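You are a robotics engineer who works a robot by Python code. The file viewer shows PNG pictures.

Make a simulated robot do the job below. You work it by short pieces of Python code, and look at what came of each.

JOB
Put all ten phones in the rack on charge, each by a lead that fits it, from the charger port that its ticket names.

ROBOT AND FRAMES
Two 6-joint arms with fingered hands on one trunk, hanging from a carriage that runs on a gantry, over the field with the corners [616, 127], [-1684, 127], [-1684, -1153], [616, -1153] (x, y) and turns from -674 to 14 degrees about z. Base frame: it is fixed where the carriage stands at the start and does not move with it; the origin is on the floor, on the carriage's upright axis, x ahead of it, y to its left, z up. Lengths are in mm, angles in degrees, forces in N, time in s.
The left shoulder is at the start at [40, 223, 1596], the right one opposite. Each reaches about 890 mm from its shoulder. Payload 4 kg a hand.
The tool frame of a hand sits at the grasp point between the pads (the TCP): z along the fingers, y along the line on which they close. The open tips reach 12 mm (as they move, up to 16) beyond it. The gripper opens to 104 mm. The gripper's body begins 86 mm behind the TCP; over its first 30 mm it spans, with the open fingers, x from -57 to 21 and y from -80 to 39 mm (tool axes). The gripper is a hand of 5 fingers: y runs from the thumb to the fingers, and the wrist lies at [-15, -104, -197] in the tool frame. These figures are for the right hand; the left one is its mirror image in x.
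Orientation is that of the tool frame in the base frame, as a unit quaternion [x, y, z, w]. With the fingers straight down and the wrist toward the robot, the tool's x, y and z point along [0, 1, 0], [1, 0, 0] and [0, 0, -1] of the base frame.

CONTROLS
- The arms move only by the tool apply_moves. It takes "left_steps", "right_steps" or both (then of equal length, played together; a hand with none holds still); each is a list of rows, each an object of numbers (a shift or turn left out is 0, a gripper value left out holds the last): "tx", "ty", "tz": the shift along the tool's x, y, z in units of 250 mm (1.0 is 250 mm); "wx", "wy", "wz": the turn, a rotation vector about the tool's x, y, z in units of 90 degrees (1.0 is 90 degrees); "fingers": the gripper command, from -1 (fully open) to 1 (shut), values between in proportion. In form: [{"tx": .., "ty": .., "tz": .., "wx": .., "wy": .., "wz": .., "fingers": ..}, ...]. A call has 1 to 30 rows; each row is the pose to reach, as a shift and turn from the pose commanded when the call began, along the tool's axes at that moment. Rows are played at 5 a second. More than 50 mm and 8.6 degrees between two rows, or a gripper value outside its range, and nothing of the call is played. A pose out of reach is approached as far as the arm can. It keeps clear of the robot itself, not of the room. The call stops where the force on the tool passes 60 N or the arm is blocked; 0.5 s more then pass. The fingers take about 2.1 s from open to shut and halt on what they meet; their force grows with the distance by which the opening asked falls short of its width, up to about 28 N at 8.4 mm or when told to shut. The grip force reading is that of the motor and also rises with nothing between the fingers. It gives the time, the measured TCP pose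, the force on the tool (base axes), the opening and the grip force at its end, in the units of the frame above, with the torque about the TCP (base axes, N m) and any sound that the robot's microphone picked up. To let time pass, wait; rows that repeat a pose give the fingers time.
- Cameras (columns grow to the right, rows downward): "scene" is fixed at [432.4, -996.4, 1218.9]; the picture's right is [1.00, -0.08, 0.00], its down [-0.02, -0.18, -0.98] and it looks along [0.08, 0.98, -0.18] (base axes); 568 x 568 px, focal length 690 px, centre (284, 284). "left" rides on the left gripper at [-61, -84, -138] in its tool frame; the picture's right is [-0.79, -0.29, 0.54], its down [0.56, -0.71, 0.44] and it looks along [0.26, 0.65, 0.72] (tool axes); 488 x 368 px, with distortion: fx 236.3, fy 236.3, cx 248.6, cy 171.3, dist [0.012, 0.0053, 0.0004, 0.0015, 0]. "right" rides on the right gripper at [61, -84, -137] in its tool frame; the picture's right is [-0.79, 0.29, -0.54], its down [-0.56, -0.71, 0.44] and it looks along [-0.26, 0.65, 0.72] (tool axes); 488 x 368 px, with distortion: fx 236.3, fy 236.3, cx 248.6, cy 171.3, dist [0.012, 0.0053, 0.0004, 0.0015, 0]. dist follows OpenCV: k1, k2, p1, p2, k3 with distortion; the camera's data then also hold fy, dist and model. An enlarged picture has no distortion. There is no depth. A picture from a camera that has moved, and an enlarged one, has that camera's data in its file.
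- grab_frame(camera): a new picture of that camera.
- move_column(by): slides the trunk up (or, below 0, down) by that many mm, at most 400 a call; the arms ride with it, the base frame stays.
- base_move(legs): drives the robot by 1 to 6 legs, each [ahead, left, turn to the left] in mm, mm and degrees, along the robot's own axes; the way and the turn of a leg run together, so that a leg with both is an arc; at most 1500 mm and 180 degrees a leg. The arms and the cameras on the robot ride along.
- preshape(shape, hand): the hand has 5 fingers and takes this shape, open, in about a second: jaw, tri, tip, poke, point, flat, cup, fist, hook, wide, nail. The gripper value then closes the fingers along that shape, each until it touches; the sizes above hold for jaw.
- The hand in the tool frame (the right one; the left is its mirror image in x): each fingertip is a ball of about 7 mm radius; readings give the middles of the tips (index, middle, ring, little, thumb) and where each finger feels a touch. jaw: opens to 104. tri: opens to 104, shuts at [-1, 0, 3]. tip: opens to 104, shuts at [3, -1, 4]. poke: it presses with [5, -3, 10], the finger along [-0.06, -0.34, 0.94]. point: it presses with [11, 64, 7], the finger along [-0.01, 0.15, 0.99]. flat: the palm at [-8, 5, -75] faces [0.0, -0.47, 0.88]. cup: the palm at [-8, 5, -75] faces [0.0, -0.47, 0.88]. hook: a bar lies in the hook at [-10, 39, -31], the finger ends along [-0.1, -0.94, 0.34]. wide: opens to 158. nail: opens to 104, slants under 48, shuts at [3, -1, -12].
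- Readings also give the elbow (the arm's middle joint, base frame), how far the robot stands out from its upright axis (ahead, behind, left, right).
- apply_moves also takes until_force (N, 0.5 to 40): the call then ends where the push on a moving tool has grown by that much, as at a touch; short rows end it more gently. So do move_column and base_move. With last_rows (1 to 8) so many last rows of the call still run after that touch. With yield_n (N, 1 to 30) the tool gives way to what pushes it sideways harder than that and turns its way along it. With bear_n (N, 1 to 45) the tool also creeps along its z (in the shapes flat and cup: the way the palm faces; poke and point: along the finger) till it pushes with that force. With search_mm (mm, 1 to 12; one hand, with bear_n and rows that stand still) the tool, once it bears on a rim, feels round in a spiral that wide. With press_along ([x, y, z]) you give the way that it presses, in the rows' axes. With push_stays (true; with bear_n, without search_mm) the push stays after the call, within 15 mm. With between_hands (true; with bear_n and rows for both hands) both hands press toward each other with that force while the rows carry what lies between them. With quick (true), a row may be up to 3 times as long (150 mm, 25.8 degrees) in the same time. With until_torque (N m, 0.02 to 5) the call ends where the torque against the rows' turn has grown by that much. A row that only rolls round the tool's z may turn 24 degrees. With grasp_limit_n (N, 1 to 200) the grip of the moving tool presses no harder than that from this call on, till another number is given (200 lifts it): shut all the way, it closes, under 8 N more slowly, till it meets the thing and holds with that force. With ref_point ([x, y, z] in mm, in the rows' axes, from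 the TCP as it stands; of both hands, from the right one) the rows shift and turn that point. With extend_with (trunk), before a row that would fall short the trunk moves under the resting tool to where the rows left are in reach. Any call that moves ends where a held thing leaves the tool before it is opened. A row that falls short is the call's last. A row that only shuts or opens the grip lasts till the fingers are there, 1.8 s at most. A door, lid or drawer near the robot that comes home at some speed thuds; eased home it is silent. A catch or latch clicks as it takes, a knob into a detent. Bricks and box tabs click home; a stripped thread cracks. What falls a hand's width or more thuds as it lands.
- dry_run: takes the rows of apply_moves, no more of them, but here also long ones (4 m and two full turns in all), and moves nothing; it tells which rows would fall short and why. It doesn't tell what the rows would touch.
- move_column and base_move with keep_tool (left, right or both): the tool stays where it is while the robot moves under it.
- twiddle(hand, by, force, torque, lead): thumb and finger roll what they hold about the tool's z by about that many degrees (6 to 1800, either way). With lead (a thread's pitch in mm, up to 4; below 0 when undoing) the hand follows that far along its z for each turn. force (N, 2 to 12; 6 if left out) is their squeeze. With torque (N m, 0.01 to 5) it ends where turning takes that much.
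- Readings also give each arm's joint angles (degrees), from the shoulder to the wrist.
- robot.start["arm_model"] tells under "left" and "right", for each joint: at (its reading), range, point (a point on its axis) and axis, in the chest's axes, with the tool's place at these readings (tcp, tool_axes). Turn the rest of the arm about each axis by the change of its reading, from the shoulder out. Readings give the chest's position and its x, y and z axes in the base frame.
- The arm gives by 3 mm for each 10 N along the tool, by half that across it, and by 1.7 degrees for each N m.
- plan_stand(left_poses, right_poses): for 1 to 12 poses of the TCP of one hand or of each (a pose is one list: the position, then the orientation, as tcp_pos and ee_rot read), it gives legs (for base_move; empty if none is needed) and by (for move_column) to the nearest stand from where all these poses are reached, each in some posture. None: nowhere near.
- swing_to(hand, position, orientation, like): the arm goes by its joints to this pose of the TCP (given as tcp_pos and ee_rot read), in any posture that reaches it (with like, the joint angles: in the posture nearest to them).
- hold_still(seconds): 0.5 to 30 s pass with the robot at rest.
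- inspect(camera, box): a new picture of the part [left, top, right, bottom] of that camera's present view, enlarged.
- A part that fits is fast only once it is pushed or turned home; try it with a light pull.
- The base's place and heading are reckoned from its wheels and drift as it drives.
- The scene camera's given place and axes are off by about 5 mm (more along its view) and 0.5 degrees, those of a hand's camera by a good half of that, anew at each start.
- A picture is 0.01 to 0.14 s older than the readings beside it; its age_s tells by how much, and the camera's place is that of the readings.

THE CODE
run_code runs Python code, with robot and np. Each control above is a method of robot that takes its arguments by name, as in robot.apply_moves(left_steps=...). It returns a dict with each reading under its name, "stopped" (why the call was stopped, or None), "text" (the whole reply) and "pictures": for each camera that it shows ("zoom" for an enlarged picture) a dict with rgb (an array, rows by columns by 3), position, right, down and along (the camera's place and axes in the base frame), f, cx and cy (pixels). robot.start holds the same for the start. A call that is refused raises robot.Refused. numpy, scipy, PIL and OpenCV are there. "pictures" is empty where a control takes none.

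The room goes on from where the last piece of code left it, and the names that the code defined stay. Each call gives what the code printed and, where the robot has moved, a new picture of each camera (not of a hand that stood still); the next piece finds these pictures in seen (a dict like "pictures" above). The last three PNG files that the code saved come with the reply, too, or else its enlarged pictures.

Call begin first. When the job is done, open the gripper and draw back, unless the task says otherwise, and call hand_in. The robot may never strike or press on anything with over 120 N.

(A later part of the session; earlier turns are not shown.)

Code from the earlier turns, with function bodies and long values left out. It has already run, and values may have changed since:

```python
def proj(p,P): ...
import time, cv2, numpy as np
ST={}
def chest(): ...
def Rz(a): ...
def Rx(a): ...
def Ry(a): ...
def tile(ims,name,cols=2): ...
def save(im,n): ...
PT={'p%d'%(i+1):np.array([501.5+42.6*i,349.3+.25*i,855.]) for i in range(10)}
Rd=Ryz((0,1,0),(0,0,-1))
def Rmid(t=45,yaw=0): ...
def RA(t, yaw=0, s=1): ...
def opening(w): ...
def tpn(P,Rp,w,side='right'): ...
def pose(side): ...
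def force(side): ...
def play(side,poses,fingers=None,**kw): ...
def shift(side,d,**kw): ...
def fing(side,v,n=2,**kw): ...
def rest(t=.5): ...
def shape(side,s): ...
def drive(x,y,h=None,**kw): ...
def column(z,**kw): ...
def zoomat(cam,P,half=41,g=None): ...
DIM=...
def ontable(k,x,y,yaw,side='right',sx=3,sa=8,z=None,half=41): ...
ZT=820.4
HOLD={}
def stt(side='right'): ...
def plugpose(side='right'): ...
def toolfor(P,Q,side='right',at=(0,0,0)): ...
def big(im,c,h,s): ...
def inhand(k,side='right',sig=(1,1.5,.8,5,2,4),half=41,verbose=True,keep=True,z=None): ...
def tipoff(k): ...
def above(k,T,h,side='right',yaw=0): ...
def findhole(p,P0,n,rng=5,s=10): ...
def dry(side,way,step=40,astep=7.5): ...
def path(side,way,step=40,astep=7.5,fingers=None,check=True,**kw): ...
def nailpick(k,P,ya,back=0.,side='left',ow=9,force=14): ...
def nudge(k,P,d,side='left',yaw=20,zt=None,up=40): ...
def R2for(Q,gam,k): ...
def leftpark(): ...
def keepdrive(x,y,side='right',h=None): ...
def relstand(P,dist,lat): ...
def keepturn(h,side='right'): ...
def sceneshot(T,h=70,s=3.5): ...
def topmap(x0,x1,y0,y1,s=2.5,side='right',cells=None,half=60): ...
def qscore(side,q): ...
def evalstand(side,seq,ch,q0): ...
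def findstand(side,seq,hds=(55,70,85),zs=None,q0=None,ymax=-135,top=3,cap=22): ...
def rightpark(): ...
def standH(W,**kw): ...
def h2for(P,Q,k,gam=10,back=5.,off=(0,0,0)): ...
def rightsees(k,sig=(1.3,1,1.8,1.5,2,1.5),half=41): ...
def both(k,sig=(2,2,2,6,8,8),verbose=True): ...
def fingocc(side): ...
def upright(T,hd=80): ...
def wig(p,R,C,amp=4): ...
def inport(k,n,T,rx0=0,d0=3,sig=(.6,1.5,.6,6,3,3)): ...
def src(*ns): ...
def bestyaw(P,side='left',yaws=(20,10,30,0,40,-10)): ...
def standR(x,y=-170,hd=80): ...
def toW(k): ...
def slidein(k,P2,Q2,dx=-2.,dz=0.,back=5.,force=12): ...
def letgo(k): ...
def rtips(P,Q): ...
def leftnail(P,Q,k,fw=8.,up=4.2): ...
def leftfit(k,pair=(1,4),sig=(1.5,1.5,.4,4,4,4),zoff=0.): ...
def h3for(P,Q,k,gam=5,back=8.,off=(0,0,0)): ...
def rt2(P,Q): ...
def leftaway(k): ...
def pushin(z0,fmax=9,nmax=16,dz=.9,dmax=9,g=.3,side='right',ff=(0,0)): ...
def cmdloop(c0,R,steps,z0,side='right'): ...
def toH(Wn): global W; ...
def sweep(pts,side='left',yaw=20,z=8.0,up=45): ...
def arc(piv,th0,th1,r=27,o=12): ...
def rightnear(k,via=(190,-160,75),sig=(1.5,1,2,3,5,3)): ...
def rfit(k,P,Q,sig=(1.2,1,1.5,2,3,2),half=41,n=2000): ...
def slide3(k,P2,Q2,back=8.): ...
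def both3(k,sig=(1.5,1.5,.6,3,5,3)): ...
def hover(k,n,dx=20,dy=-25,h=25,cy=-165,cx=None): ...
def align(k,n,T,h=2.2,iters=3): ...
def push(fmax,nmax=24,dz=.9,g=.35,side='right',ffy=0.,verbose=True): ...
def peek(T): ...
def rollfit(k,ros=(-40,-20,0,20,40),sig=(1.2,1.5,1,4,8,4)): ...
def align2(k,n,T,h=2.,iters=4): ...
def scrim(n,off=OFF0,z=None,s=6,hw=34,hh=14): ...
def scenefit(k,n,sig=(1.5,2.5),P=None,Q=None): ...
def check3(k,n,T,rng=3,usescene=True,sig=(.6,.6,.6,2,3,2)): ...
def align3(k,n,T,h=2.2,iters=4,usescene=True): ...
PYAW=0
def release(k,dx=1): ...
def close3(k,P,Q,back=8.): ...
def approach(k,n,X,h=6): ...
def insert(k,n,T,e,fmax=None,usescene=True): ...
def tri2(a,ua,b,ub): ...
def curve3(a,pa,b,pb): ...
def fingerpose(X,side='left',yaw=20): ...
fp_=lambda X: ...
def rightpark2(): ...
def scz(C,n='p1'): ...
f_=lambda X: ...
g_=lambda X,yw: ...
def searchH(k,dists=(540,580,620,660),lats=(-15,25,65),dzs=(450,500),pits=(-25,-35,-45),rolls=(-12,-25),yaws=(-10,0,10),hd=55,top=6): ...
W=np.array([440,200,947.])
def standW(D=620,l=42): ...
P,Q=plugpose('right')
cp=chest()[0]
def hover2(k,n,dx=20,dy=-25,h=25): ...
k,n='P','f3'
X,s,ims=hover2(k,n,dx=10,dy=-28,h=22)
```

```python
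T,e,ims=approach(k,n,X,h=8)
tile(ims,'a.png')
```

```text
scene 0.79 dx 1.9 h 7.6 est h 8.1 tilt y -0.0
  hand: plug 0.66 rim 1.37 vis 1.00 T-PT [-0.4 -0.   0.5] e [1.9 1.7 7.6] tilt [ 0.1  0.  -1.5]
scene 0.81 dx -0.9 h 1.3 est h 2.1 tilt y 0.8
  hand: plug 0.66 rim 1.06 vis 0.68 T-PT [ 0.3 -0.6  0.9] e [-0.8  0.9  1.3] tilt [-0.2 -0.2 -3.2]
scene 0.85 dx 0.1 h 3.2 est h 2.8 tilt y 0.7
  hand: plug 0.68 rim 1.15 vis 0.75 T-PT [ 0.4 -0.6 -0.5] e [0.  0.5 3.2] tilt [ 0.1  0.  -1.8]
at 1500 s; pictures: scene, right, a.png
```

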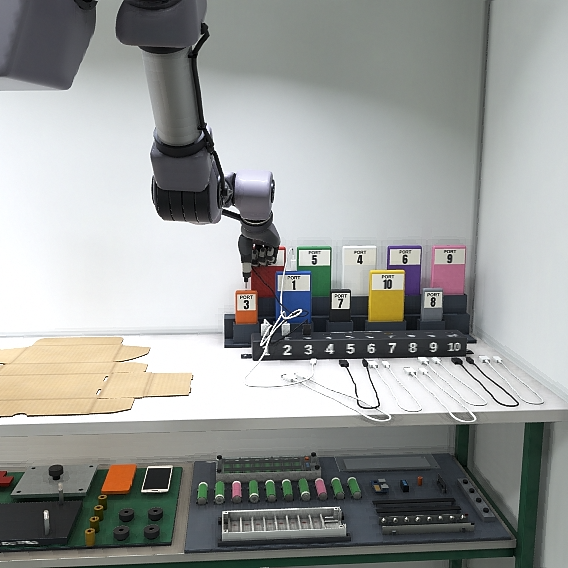

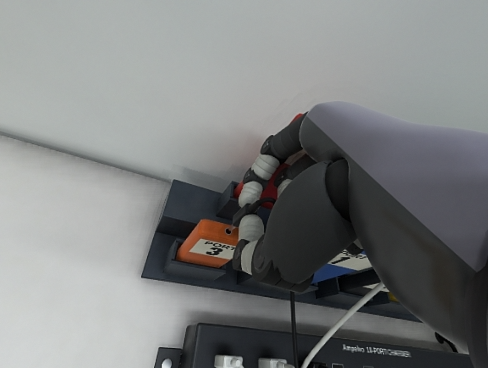

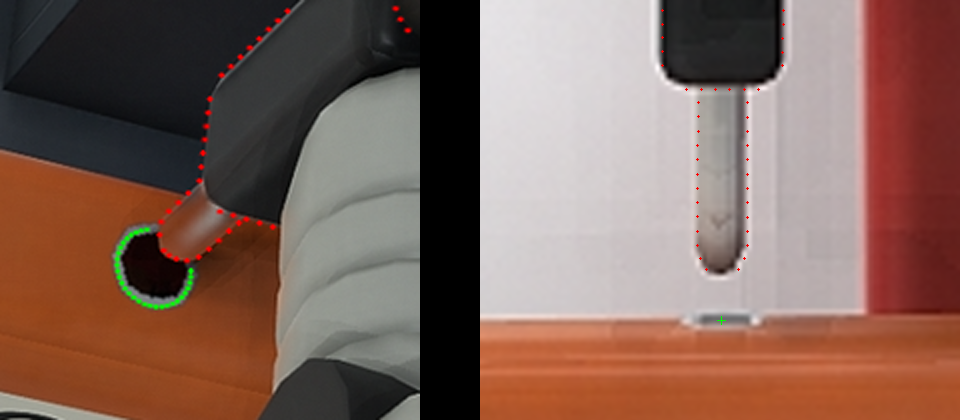

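```python
ok,ims=insert(k,n,T,e);print(ok);stt('right')
tile(ims,'a.png')
```

```text
0.7/1.5:(0,-1,-0.7) 1.4/0.9:(1,0,0.4) 2.1/0.8:(1,-0,0.3) 2.8/2.7:(-0,-0,0.2) 3.5/3.1:(0,1,0.1) 4.2/4.0:(1,0,1.0) 4.9/6.4:(0,0,1.8) 5.6/6.5:(-0,1,1.8) 6.3/5.7:(0,-0,3.1) 7.0/6.1:(-0,1,4.2) 7.7/8.6:(0,-1,2.2) 8.4/8.8:(0,1,2.5) 9.1/8.8:(-0,-0,2.2) 9.8/9.0:(-0,0,3.7) 10.5/9.0:(-0,0,2.8) 11.2/9.5:(-0,-0,4.3) 11.9/9.4:(0,-0,5.5) | lat [0.2 0.2] gf 13.1
scene 0.41 dx 0.4 h -8.1 est h -11.3 tilt y 0.7
   >> heard: snap
0.9/0.3:(0,-0,6.3) 1.8/0.7:(-1,-0,5.6) 2.7/2.7:(0,-0,6.3) 3.6/2.8:(-2,1,6.9) 4.5/3.1:(-0,-1,8.8) 5.4/2.8:(0,-1,9.2) 6.3/4.8:(0,-1,9.8) 7.2/4.5:(-2,-1,10.7) 8.1/5.9:(-0,-0,7.8) 9.0/8.7:(0,-0,7.4) | lat [-0.9 -0.7] gf 13.5
True
F [0.5, -0.5, 7.4] w 3.9 gf 13.5 touch i---t tipz [953.0, 954.1]
at 1520 s; pictures: scene, right, a.png
```

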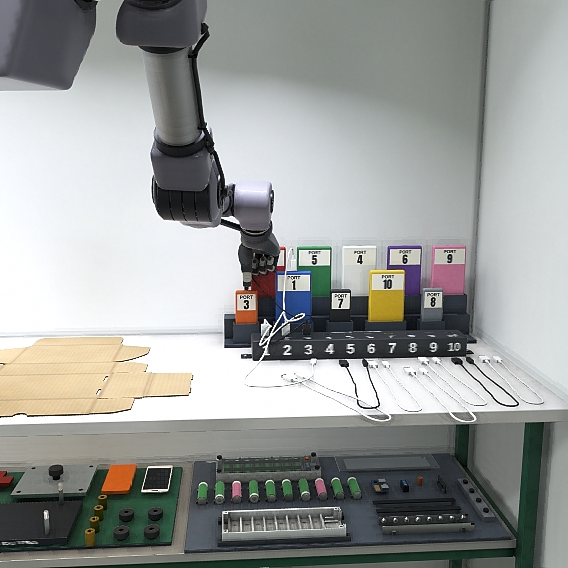

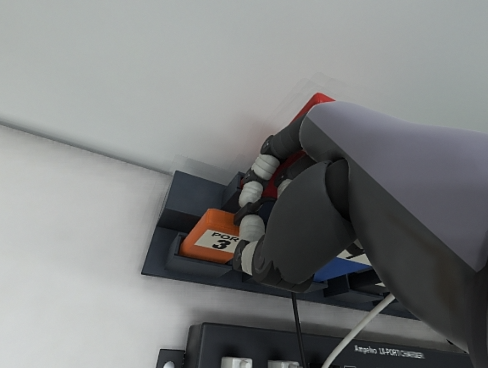

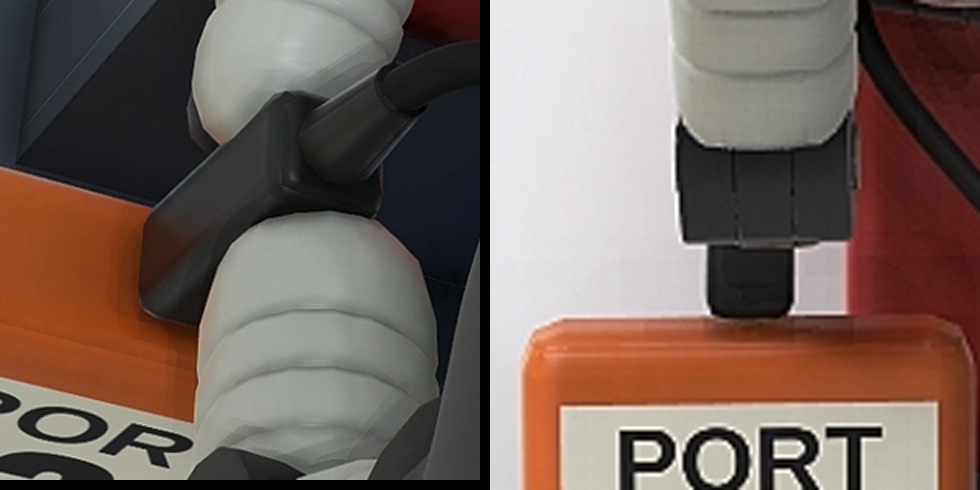

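```python
def release(k,dx=1,last=(0,-25,30)):
    c,Rc=pose('right');F=force('right')
    path('right',[(c+[0,0,.42*max(F[2]-2,0)],Rc)],step=1.5);stt('right')
    fing('right',opening(DIM[k]['t']+8),n=4)
    for d in([10*dx,-1,6],[14*dx,-3,14],last):
        r=shift('right',d,step=5,until_force=4)
        if r['stopped']: stt('right');raise RuntimeError('touch on release')
    stt('right')
release('P',dx=-.6,last=(0,-5,60))
shift('right',[0,-150,20]);keepdrive(200,-200)
path('right',[(np.array([640,200,1040.]),Rd)]);rest()
im=topmap(420,780,60,380,2.6,'right',cells=[(560,210),(600,280)],half=70)
save(zoomat('scene',np.array([560,280,900]),80)['rgb'],'b.png');save(im,'a.png')
```

```text
F [-0.3, 0.2, 4.6] w 3.4 gf 12.4 touch i---t tipz [955.2, 956.3]
F [0.7, -0.4, 0.0] w 17.5 gf 0.1 touch None tipz [1036.1, 1034.2]
at 1535 s; pictures: scene, right, left, b.png, a.png
```

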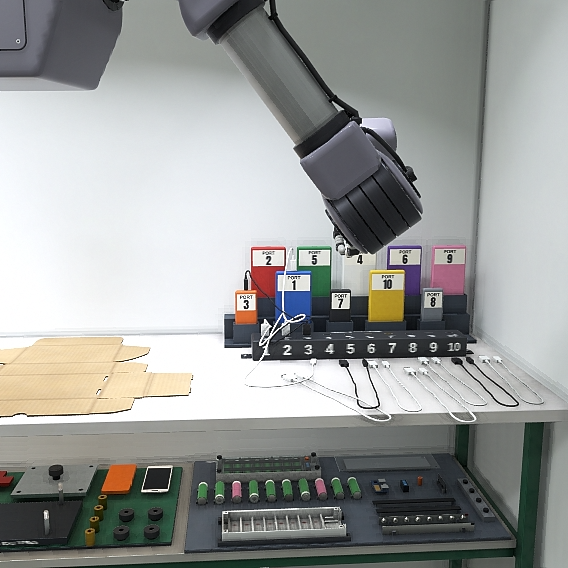

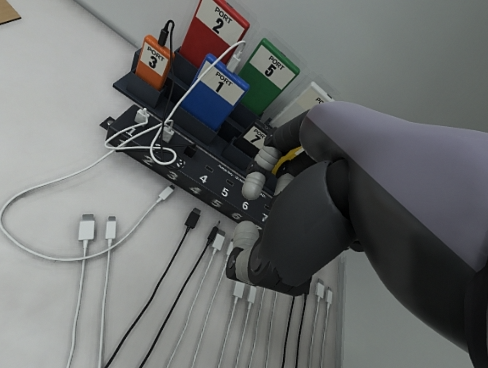

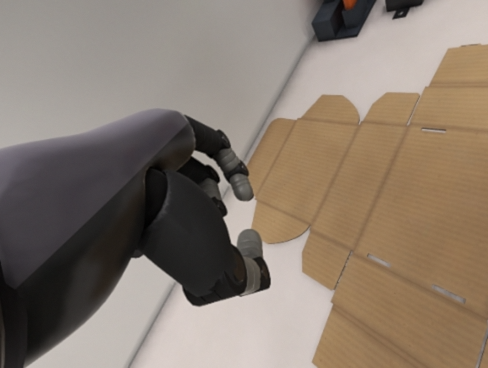

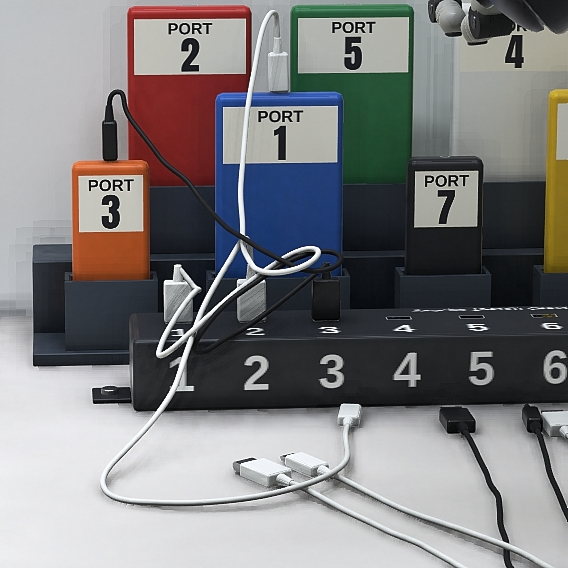

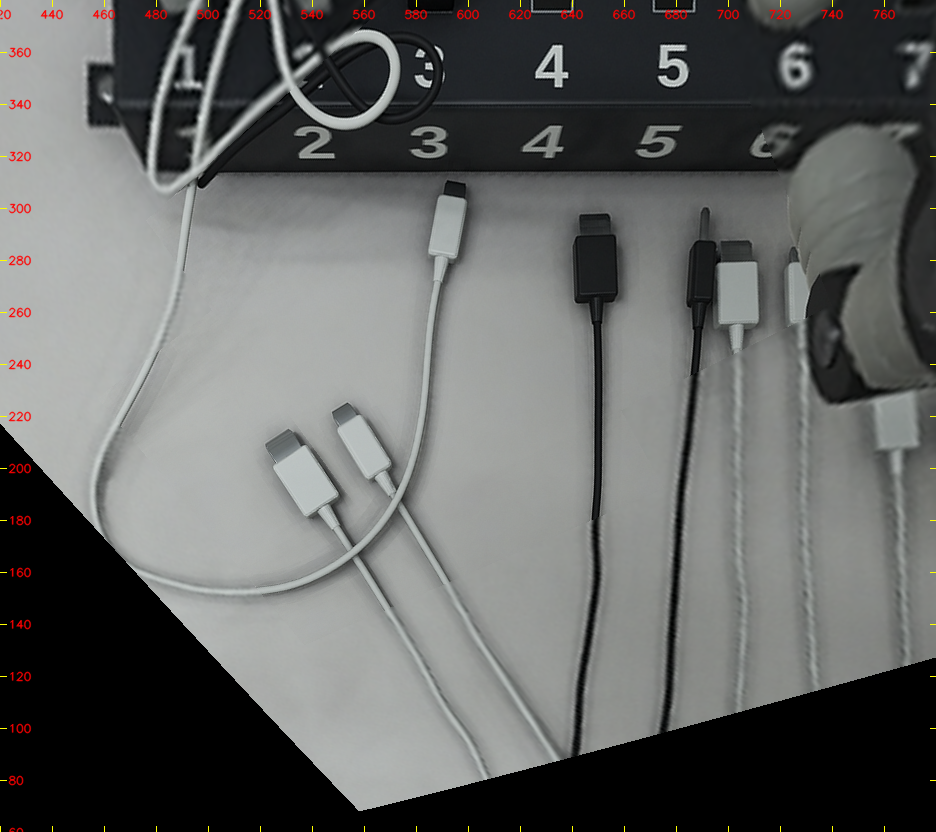

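```python
column(1400)
nudge('C',(592,292),(15,-55),side='right',yaw=90)
Hs=HOLD['left']
p,R=tpn((0,7.5,3.7),RA(0,0),12,'left');HOLD['left']=(R.T@(-p),R.T)
o=searchH('C',dists=(560,590,620),lats=(0,20,40,60),dzs=(440,465),pits=(-22,-30,-38),rolls=(-15,-25,-35),yaws=(-15,-8,0),top=10)
```

```text
F [-0.4, 1.0, 0.6] w 96.1 gf 0.0 touch i---- tipz [833.9, 861.0]
F [0.0, -0.1, 4.3] w 96.1 gf 0.2 touch i---- tipz [833.6, 860.4]
(np.float64(14.9), 620, 40, 465, -22, -35, 0, 66, [27.0, -3.0, 0.0, 61.0, 65.0, -54.0, -45.0], [31.0, -5.0, 0.0, 34.0, 121.0, -59.0, -144.0])
(np.float64(14.9), 620, 0, 465, -22, -35, -15, 9, [45.0, -4.0, 0.0, 30.0, 74.0, -62.0, -65.0], [18.0, -5.0, 0.0, 55.0, 127.0, -44.0, -147.0])
(np.float64(14.6), 620, 20, 465, -22, -35, 0, 66, [28.0, -5.0, 0.0, 61.0, 63.0, -52.0, -45.0], [30.0, -3.0, 0.0, 37.0, 120.0, -59.0, -142.0])
(np.float64(14.5), 620, 20, 465, -22, -35, -8, 36, [35.0, -3.0, 0.0, 50.0, 69.0, -59.0, -53.0], [23.0, -5.0, 0.0, 48.0, 123.0, -50.0, -144.0])
(np.float64(14.3), 620, 0, 465, -22, -35, -8, 36, [35.0, -5.0, 0.0, 49.0, 67.0, -57.0, -53.0], [22.0, -3.0, 0.0, 50.0, 123.0, -50.0, -142.0])
(np.float64(14.1), 620, 20, 465, -30, -35, 0, 66, [30.0, -4.0, 0.0, 56.0, 66.0, -54.0, -40.0], [23.0, -5.0, 0.0, 56.0, 103.0, -49.0, -122.0])
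(np.float64(13.8), 620, 40, 465, -22, -25, 0, 49, [31.0, -5.0, 0.0, 60.0, 52.0, -60.0, -38.0], [31.0, -5.0, 0.0, 32.0, 129.0, -57.0, -143.0])
(np.float64(13.4), 620, 20, 465, -22, -25, -8, 19, [38.0, -5.0, 0.0, 49.0, 56.0, -63.0, -47.0], [23.0, -6.0, 0.0, 45.0, 132.0, -49.0, -144.0])
(np.float64(13.4), 620, 0, 465, -30, -35, -8, 36, [39.0, -4.0, 0.0, 41.0, 71.0, -59.0, -50.0], [18.0, -6.0, 0.0, 64.0, 103.0, -42.0, -121.0])
(np.float64(13.1), 590, 0, 465, -22, -35, -15, 9, [33.0, -5.0, 0.0, 53.0, 68.0, -65.0, -54.0], [11.0, -6.0, 0.0, 65.0, 123.0, -42.0, -143.0])
at 1548 s; pictures: scene, right, left
```

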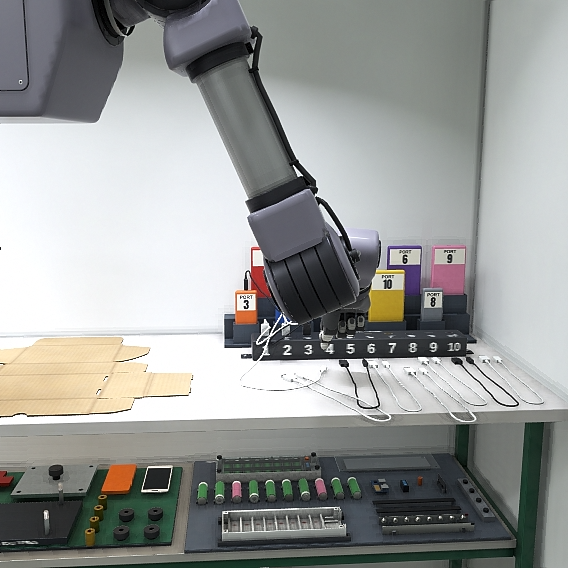

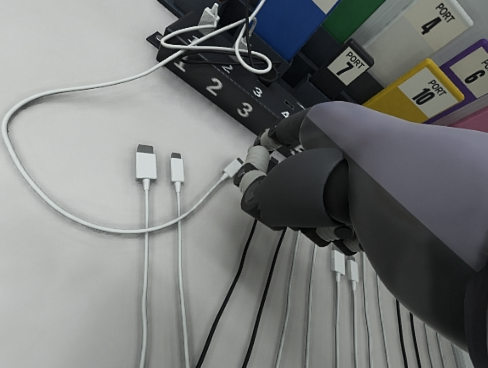

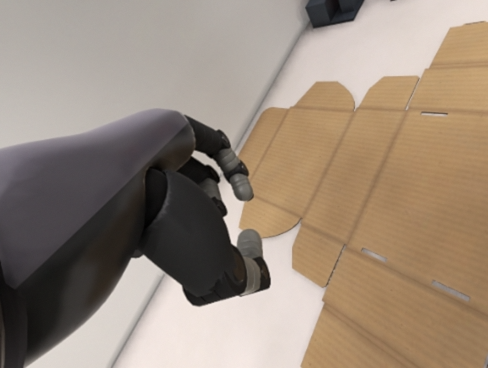

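```python
QH=Rz(-4)@Rx(-27)@Ry(-25);LF=dict(A=12,C=9,P=9)
def rightstow(cx):
    p,R=pose('right')
    if p[2]<960: path('right',[(p+[0,-30 if p[1]>150 else 0,975-p[2]],R)])
    if ST['right_shape']!='nail': shape('right','nail')
    fing('right',opening(18))
    (rightpark if cx<330 else rightpark2)()
def gopick(k,x,y,ya,rel=(600,100),**kw):
    global W
    c=np.array([x,y,0])-Rz(55)@[rel[0],rel[1],0];rightstow(max(c[0],chest()[0][0]-130));drive(c[0],c[1],55)
    W=chest()[0]+Rz(55)@[605,22,0];W[2]=chest()[0][2]-460
    p,R=pose('left');path('left',[tpn(np.array([x-10,y-10,ZT+125]),RA(0,max(ya,0)),DIM[k]['w'],'left')])
    return view2(k,x,y,ya,**kw)
def view2(k,x,y,ya,sx=5,sa=12,side='left'):
    if ST[side+'_shape']!='nail': shape(side,'nail')
    fing(side,opening(DIM[k]['w']+9))
    path(side,[tpn(np.array([x,y,ZT+52])+Rz(ya)@[12,18,0],RA(0,ya),DIM[k]['w'],side)]);rest()
    P,a,s,im=ontable(k,x,y,ya,side,sx=sx,sa=sa);print(k,P.round(1),round(a,1),round(s,2));return P,a,s,im
def pickup(k,P,a):
    nailpick(k,P,a,back=-7.5,force=LF[k])
    P,Q=plugpose('left')
    path('left',[toolfor(P+[0,-12,45],Q,'left'),toolfor(W,QH,'left')],step=25);rest();stt('left')
    if ST['left_grip_width']<DIM[k]['w']-8.5 or ST['left_grip_force']<2: print('WEAK LEFT HOLD')
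    z,im=inhand(k,'left',sig=(1,1.5,.8,5,4,4));return z['score'],im
k='C'
P,a,s,i0=gopick(k,607,238,-10)
assert s>.5 and P[1]<246
s,i1=pickup(k,P,a)
tile([i0,i1],'a.png')
```

```text
C [604.6 245.6 823.7] -15.4 0.69
F [-0.2, -0.1, 1.9] w 21.3 gf 0.1 touch ----t tipz [828.2, 828.2]
F [0.4, 0.0, 1.9] w 8.2 gf 5.0 touch i---t tipz [825.5, 827.4]
F [-0.3, -0.1, 0.0] w 5.8 gf 8.9 touch i---t tipz [842.1, 841.3]
F [-0.3, 0.4, -0.6] w 5.9 gf 9.1 touch i---t tipz [947.6, 937.6]
fit 0.49 moved [-0.29  0.62 -0.78  1.17  7.41 -0.56] sd [0.3 0.3 0.6 0.4 1.8 0.3] tips in plug [10.3  6.1  6.5] [-12.    7.6   2.8]
at 1574 s; pictures: scene, right, left, a.png
```

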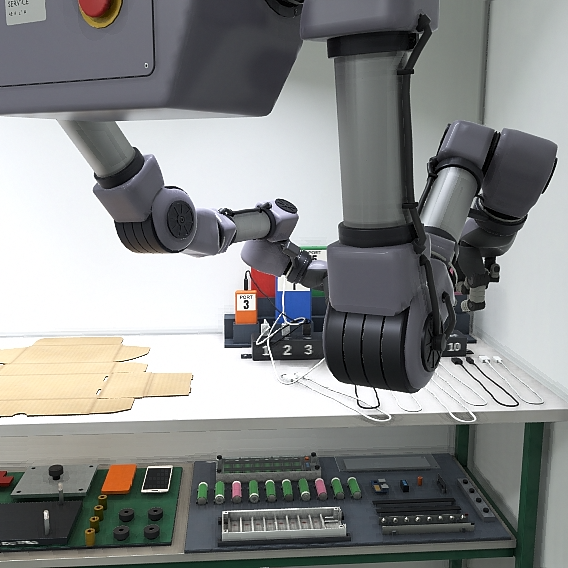

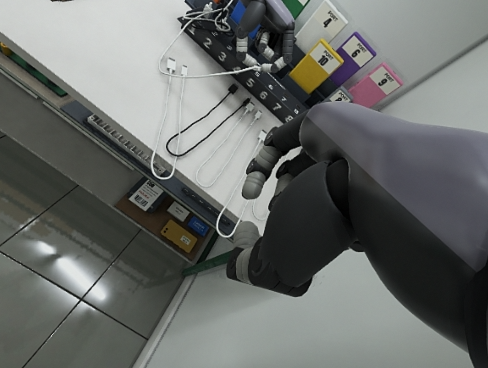

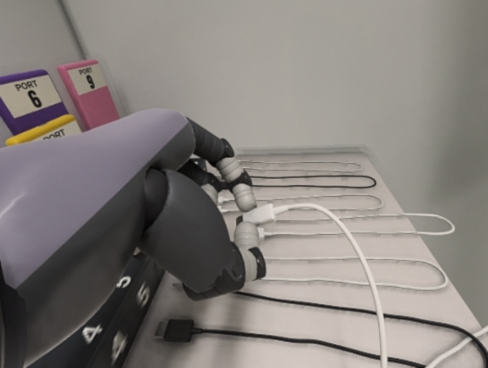

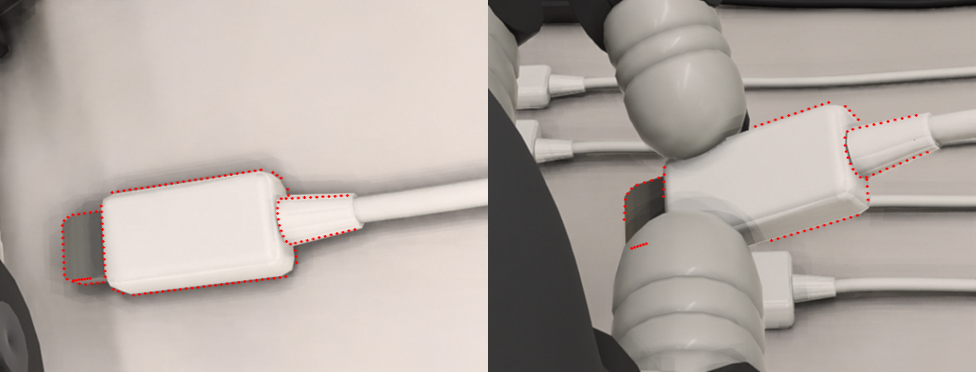

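```python
def takeover(k,lat=True):
    P,Q=plugpose('left');vx=min(170,885-W[0])
    way=[(W+(vx,-170,80),Rz(-15+(170-vx)*.2)@Rmid(35))]+([h3for(P,Q,k,off=(45,-45,0)),h3for(P,Q,k,off=(40,-14,0))] if lat else [h3for(P,Q,k,off=(25,-85,0)),h3for(P,Q,k,off=(15,-45,0))])
    path('right',way);rest()
    P2,Q2,i1=rfit(k,P,Q,sig=(1.5,1.2,2,3,8,3),n=3000)
    r=path('right',[h3for(P2,Q2,k,off=(0,-9 if lat else -25,0)),h3for(P2,Q2,k)],step=5,until_force=3);rest()
    if r['stopped']: stt('right');save(i1,'a.png');raise RuntimeError('touch sliding in')
    P3,Q3,i2=rfit(k,P2,Q2)
    if np.linalg.norm(P3-P2)>4: tile([i1,i2],'a.png');raise RuntimeError('plug moved')
    close3(k,P3,Q3)
    leftaway(k);return [i2]+both3(k)
ims=takeover(k)
tile(ims,'a.png',3)
```

```text
R 0.66 [-0.27  1.22 -0.2   1.31 -7.36 -0.31] rtips [[44.1, -26.0, 13.9], [35.4, -26.2, -18.9]]
R 0.74 [-0.15  0.02  0.21 -0.22 -1.35 -0.26] rtips [[1.5, -8.6, 17.0], [-3.5, -7.9, -16.5]]
F [-0.7, 0.8, 0.3] w 3.0 gf 13.1 touch i---t tipz [950.5, 937.5]
[[-0.3, -8.0, 7.3], [1.0, -9.3, -9.9]]
L 0.60 [ 0.83 -1.26 -0.18 -1.55 -0.13  5.03] R 0.64 [ 0.03 -0.19  1.34  0.26 -0.66 -1.08] rtips [[-1.5, -6.5, 7.0], [-0.6, -5.6, -10.3]]
at 1588 s; pictures: scene, right, left, a.png
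```

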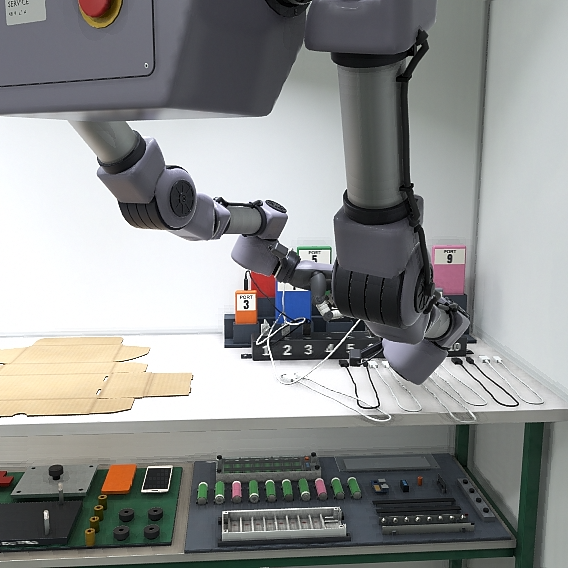

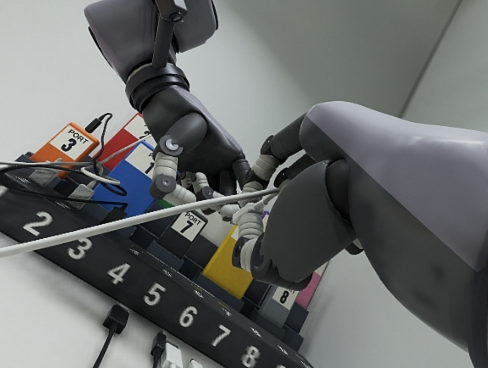

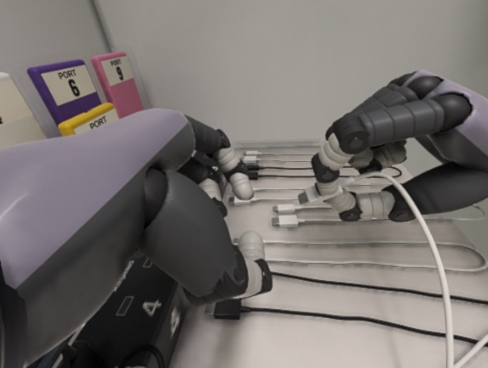

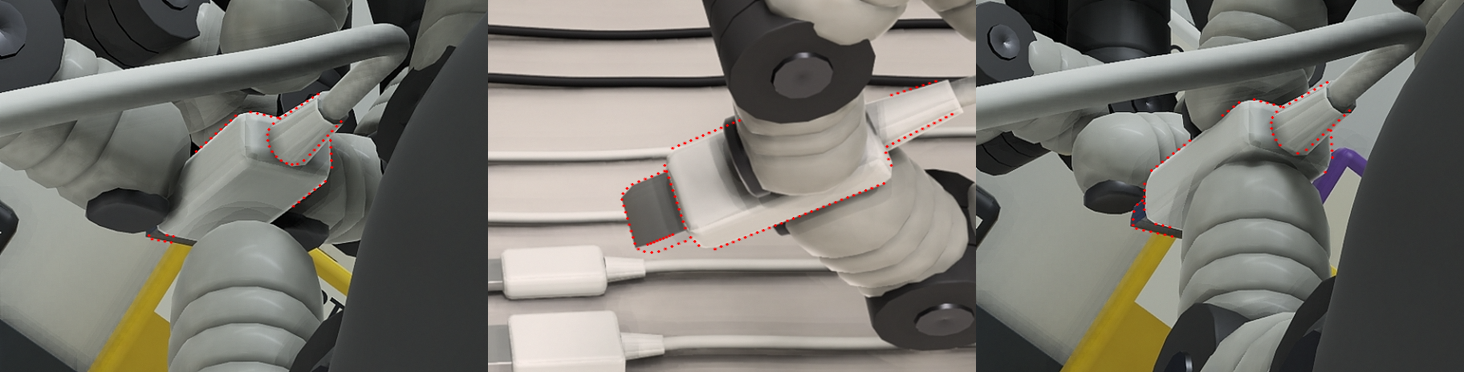

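```python
def safedrive(x,y,side='right'):
    for j in range(3):
        try: keepdrive(x,y,side);return
        except RuntimeError as ex:
            print('drive:',str(ex)[:90])
            if 'scanner' not in str(ex): raise
            cp=chest()[0];keepdrive(cp[0],cp[1]-35,side);y-=12
    raise RuntimeError('drive failed')
def toport(k,n,dx=20,dy=-25,h=25,cx=None,cy=-175,hd=80):
    T=PT[n].copy()
    leftpark()
    P,Q=plugpose();safedrive(*relstand(P,580,-160))
    path('right',[toolfor(P+[10,10,5],Rx(-55)@Ry(-10)),toolfor(P+[15,30,10],Rx(-90))],astep=5)
    keepturn(hd)
    P,Q=plugpose()
    if T[2]+h+25>P[2]: path('right',[toolfor(np.array([P[0],P[1]+45,T[2]+h+32]),Q)])
    P,Q=plugpose();cx=T[0]-350 if cx is None else cx
    if abs(T[0]+dx-P[0])>60:
        drive(chest()[0][0]+(T[0]+dx-P[0]),chest()[0][1],hd)
    safedrive(cx,cy)
    return hover2(k,n,dx,dy,h)
n='f2'
X,s,i1=toport(k,n)
assert s>.6
T,e,ims=approach(k,n,X,h=8)
tile(i1[:1]+ims,'a.png',3)
```

```text
F [-0.2, -0.5, 0.2] w 2.6 gf 13.3 touch i---t tipz [1074.0, 1073.2]
fit 0.66 moved [-0.1   0.25 -0.12 -0.46 -1.52 -1.42] sd [0.3 0.5 0.3 0.2 1.3 0.4] tips in plug [-0.5 -6.9  7.2] [-0.7 -6.  -9.8]
[ 516.35  486.1  1023.  ] 0.96 [0.65 0.1  0.  ] [38.4, -3.5, 0.0, 74.8, -7.6, -72.7, 10.4]
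scene 0.65 dx 0.7 h 6.6 est h 7.6 tilt y -0.2
  hand: plug 0.69 rim 1.24 vis 0.96 T-PT [-0.3 -0.3  1. ] e [0.9 0.7 6.6] tilt [-0.3  0.1  1.5]
scene 0.69 dx -0.8 h 2.0 est h 2.9 tilt y -0.3
  hand: plug 0.71 rim 0.82 vis 0.46 T-PT [0.4 0.3 0.9] e [-0.6 -0.6  2. ] tilt [0.1 0.1 0.2]
scene 0.62 dx 0.3 h 1.8 est h 3.1 tilt y -0.6
  hand: plug 0.71 rim 0.96 vis 0.53 T-PT [-0.   0.2  1.2] e [0.7 0.2 1.8] tilt [0.  0.1 0. ]
at 1620 s; pictures: scene, right, left, a.png
```

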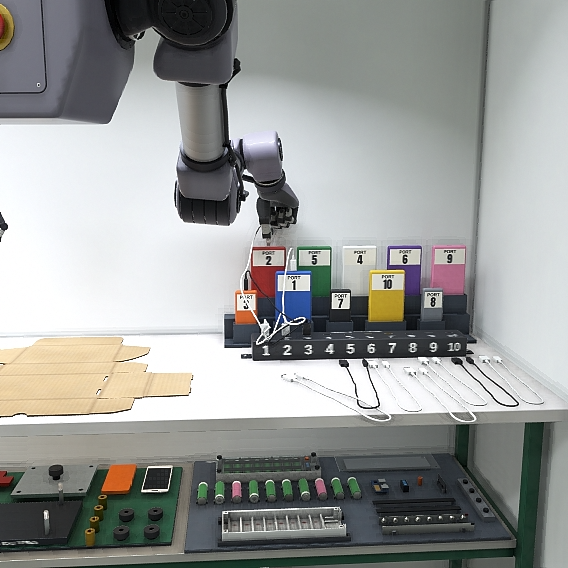

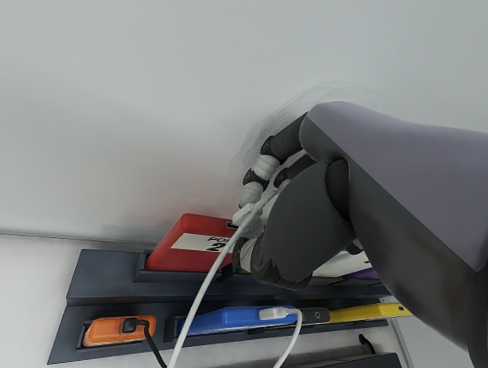

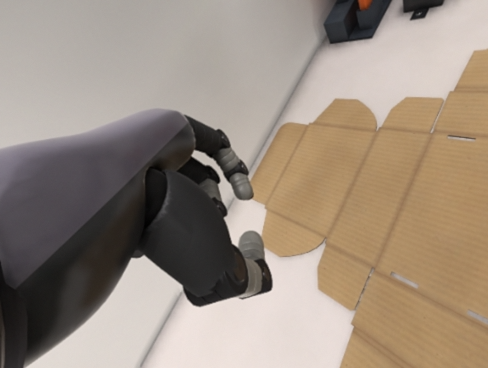

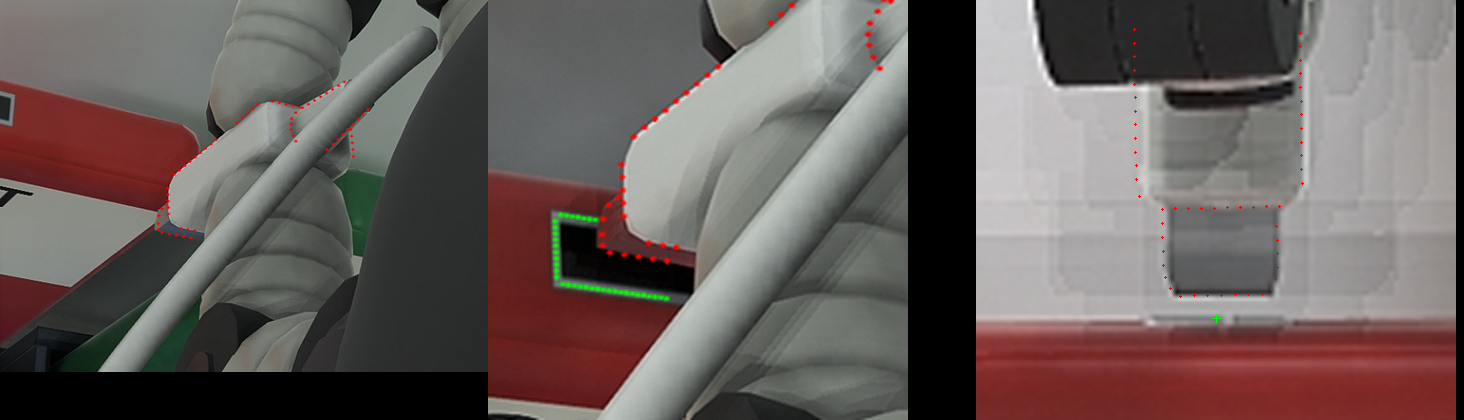

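```python
ok,ims=insert(k,n,T,e);print(ok)
def survey(x,y=170,z=1010,box=None,cells=None,s=2.4):
    p,R=pose('right');path('right',[(np.array([p[0],min(p[1],300),max(p[2],z)]),R)])
    cp=chest()[0];path('right',[(np.array([cp[0]+400,y,max(z,p[2]-30)]),Rd)])
    if abs(cp[0]+400-x)>25: drive(x-400,-180,80)
    path('right',[(np.array([x,y,z]),Rd)]);rest()
    return topmap(*(box or (x-260,x+100,40,340)),s,'right',cells=cells,half=70)
if ok:
    release(k);im=survey(700,cells=[(555,205)]);ims.append(im)
tile(ims[1:],'a.png')
```

```text
0.7/0.4:(-0,1,-0.5) 1.4/0.4:(-0,-1,0.3) 2.1/0.8:(1,0,1.0) 2.8/0.7:(1,-1,2.3) 3.5/1.2:(0,0,2.0) 4.2/3.1:(-0,1,2.7) 4.9/3.3:(-0,-0,3.8) 5.6/2.4:(-1,-1,4.0) 6.3/2.8:(-0,0,5.5) | lat [-0.1 -0. ] gf 12.7
scene 0.64 dx -0.2 h -0.5 est h -4.1 tilt y -0.6
NOT IN
False
at 1627 s; pictures: scene, right, a.png
```

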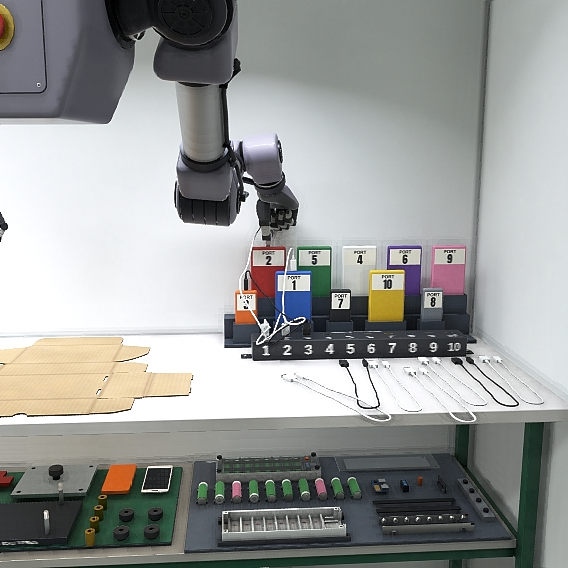

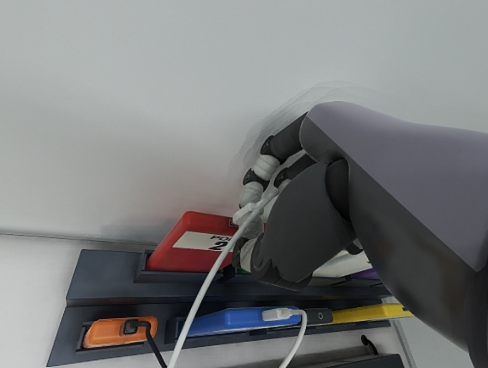

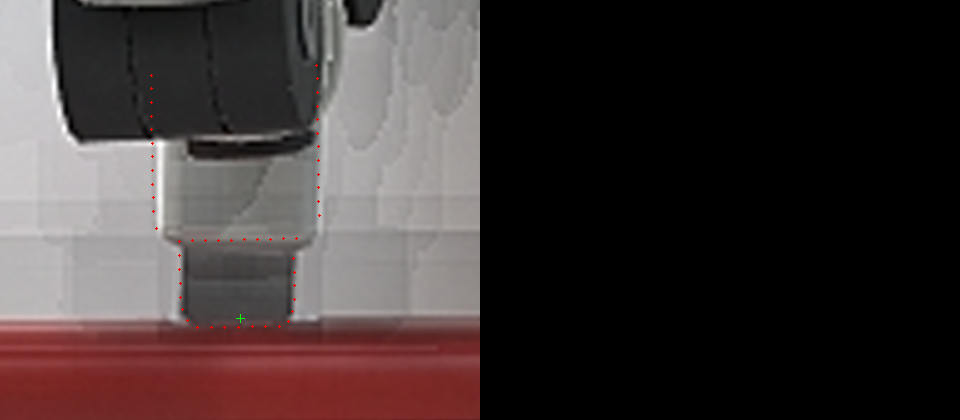

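```python
im,P,Q=inport(k,n,T,0,1,sig=(1,1.,1,4,4,3));print(force('right'),ST['right_fingertips'][0],ST['right_fingertips'][4])
z=zoomat('right',T+[0,0,3]);tile([im,big(z['rgb'],proj(z,T+[0,0,3]),80,3)],'a.png')
```

```text
rim 0.34 fit 0.64 tip [ 0.1   0.66 -1.43] tilt [0.6 1.3 0.9]
[-0.3  0.   5.5] [6.2, 4.5, -13.0] [-0.3, -8.7, -14.6]
at 1627 s; pictures: a.png
```

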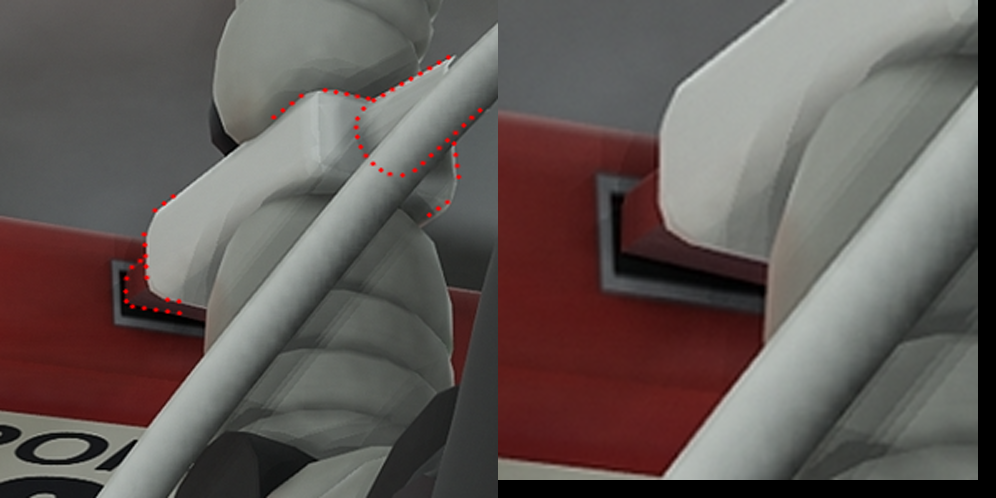

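```python
c,R=pose('right');Cc=np.array([T[0],T[1],c[2]]);Rw=Rz(4)
play('right',[(Cc+Rw@(c-Cc)+[0,-.6,0],Rw@R)]*3);print(force('right'))
print(push(8,dz=.8,nmax=6))
P,Q=plugpose();es,s,im=scenefit(k,n,sig=(1,2),P=PT[n]-[0,0,1]-Q@tipoff(k),Q=Q)
z=zoomat('right',T+[0,0,3]);tile([im,big(z['rgb'],proj(z,T+[0,0,3]),80,2.6)],'a.png')
```

```text
[-0.6  0.   4. ]
0.8/0.7:(-1,-1,6.0) 1.6/0.7:(0,-0,6.1) 2.4/1.1:(-0,-0,7.1) 3.2/1.4:(-0,-0,7.0) 4.0/1.1:(0,0,6.2) 4.8/1.6:(-1,0,8.1) | lat [-0.1 -0. ] gf 13.4
(False, array([-1.1,  0.5,  8.1]))
scene 0.54 dx -0.1 h -1.5 est h -8.9 tilt y 0.9
at 1631 s; pictures: scene, right, a.png
```

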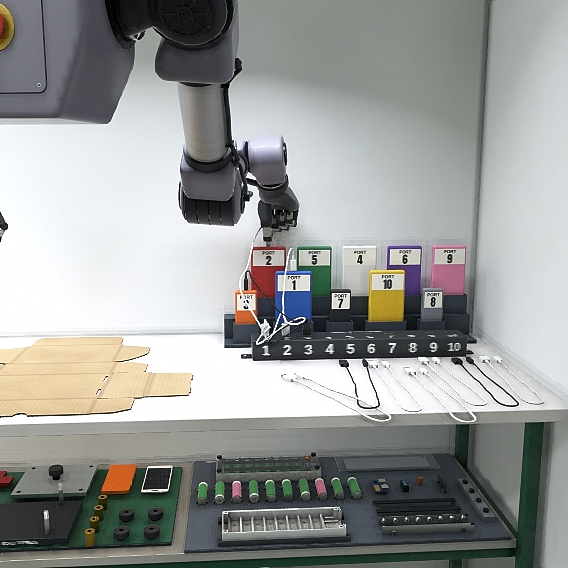

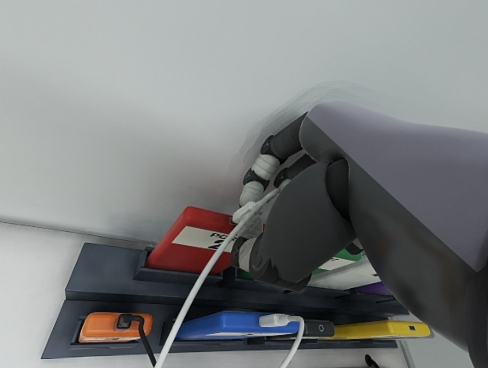

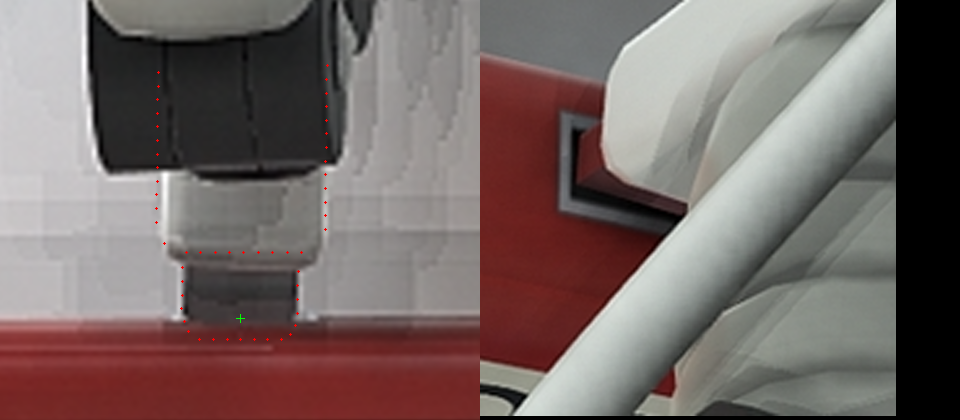

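```python
print(push(13.5,dz=.9,nmax=12),ST['right_fingertips'][0],ST['right_fingertips'][4])
tile(peek(T),'a.png')
```

```text
>> heard: snap
0.9/0.4:(1,-1,9.2) 1.8/1.6:(-1,0,10.5) 2.7/1.9:(-1,-0,11.1) 3.6/4.1:(-1,-0,7.4) | lat [-0.6 -0.2] gf 13.0
(True, array([-0.7, -0.5,  7.4])) [5.6, 5.6, -12.4] [0.7, -10.3, -13.5]
at 1635 s; pictures: scene, right, a.png
```

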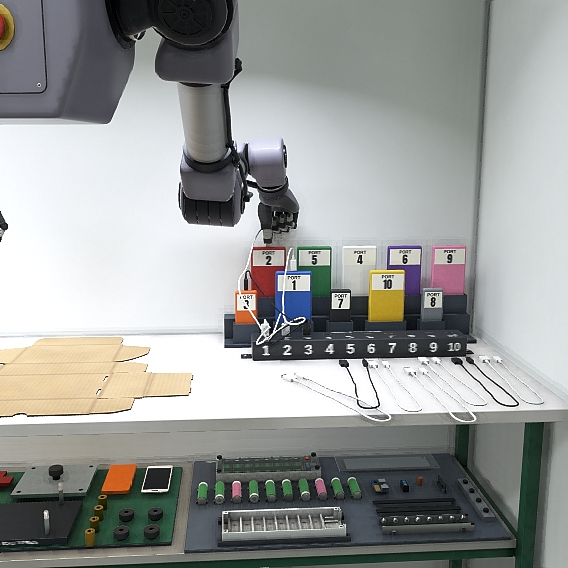

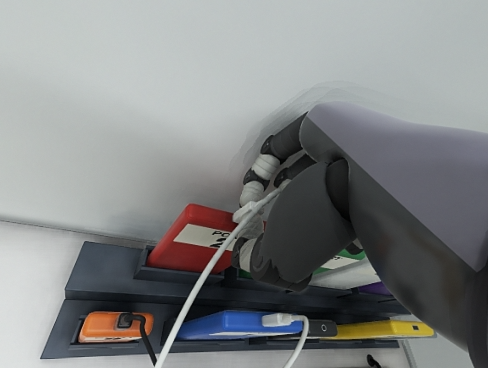

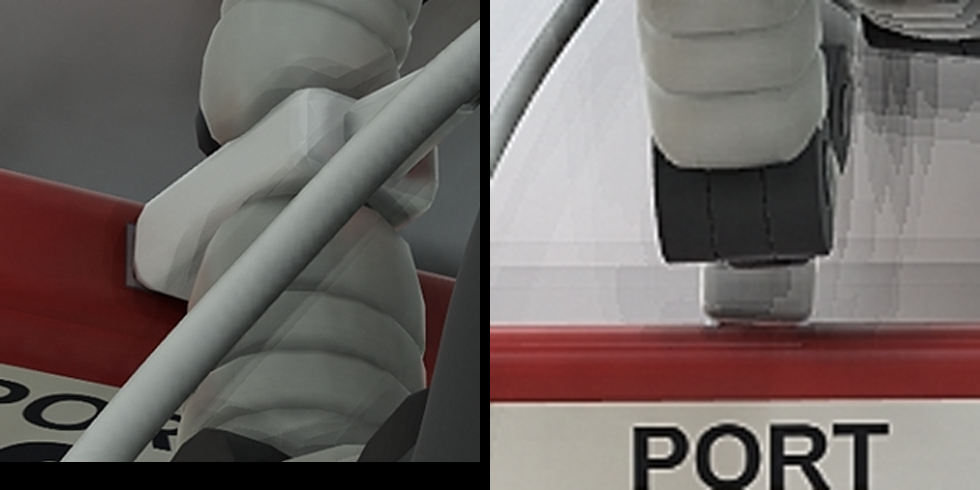

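```python
release(k)
im=survey(760,y=120,box=(480,860,-10,340),cells=[(555,205),(650,70),(700,270)],s=2.6)
save(im,'a.png')
```

```text
F [0.8, -0.2, 3.9] w 4.2 gf 12.6 touch i---t tipz [1038.3, 1038.0]
F [0.4, -0.1, -0.1] w 14.3 gf 0.1 touch None tipz [1087.6, 1086.1]
at 1650 s; pictures: scene, right, left, a.png
```

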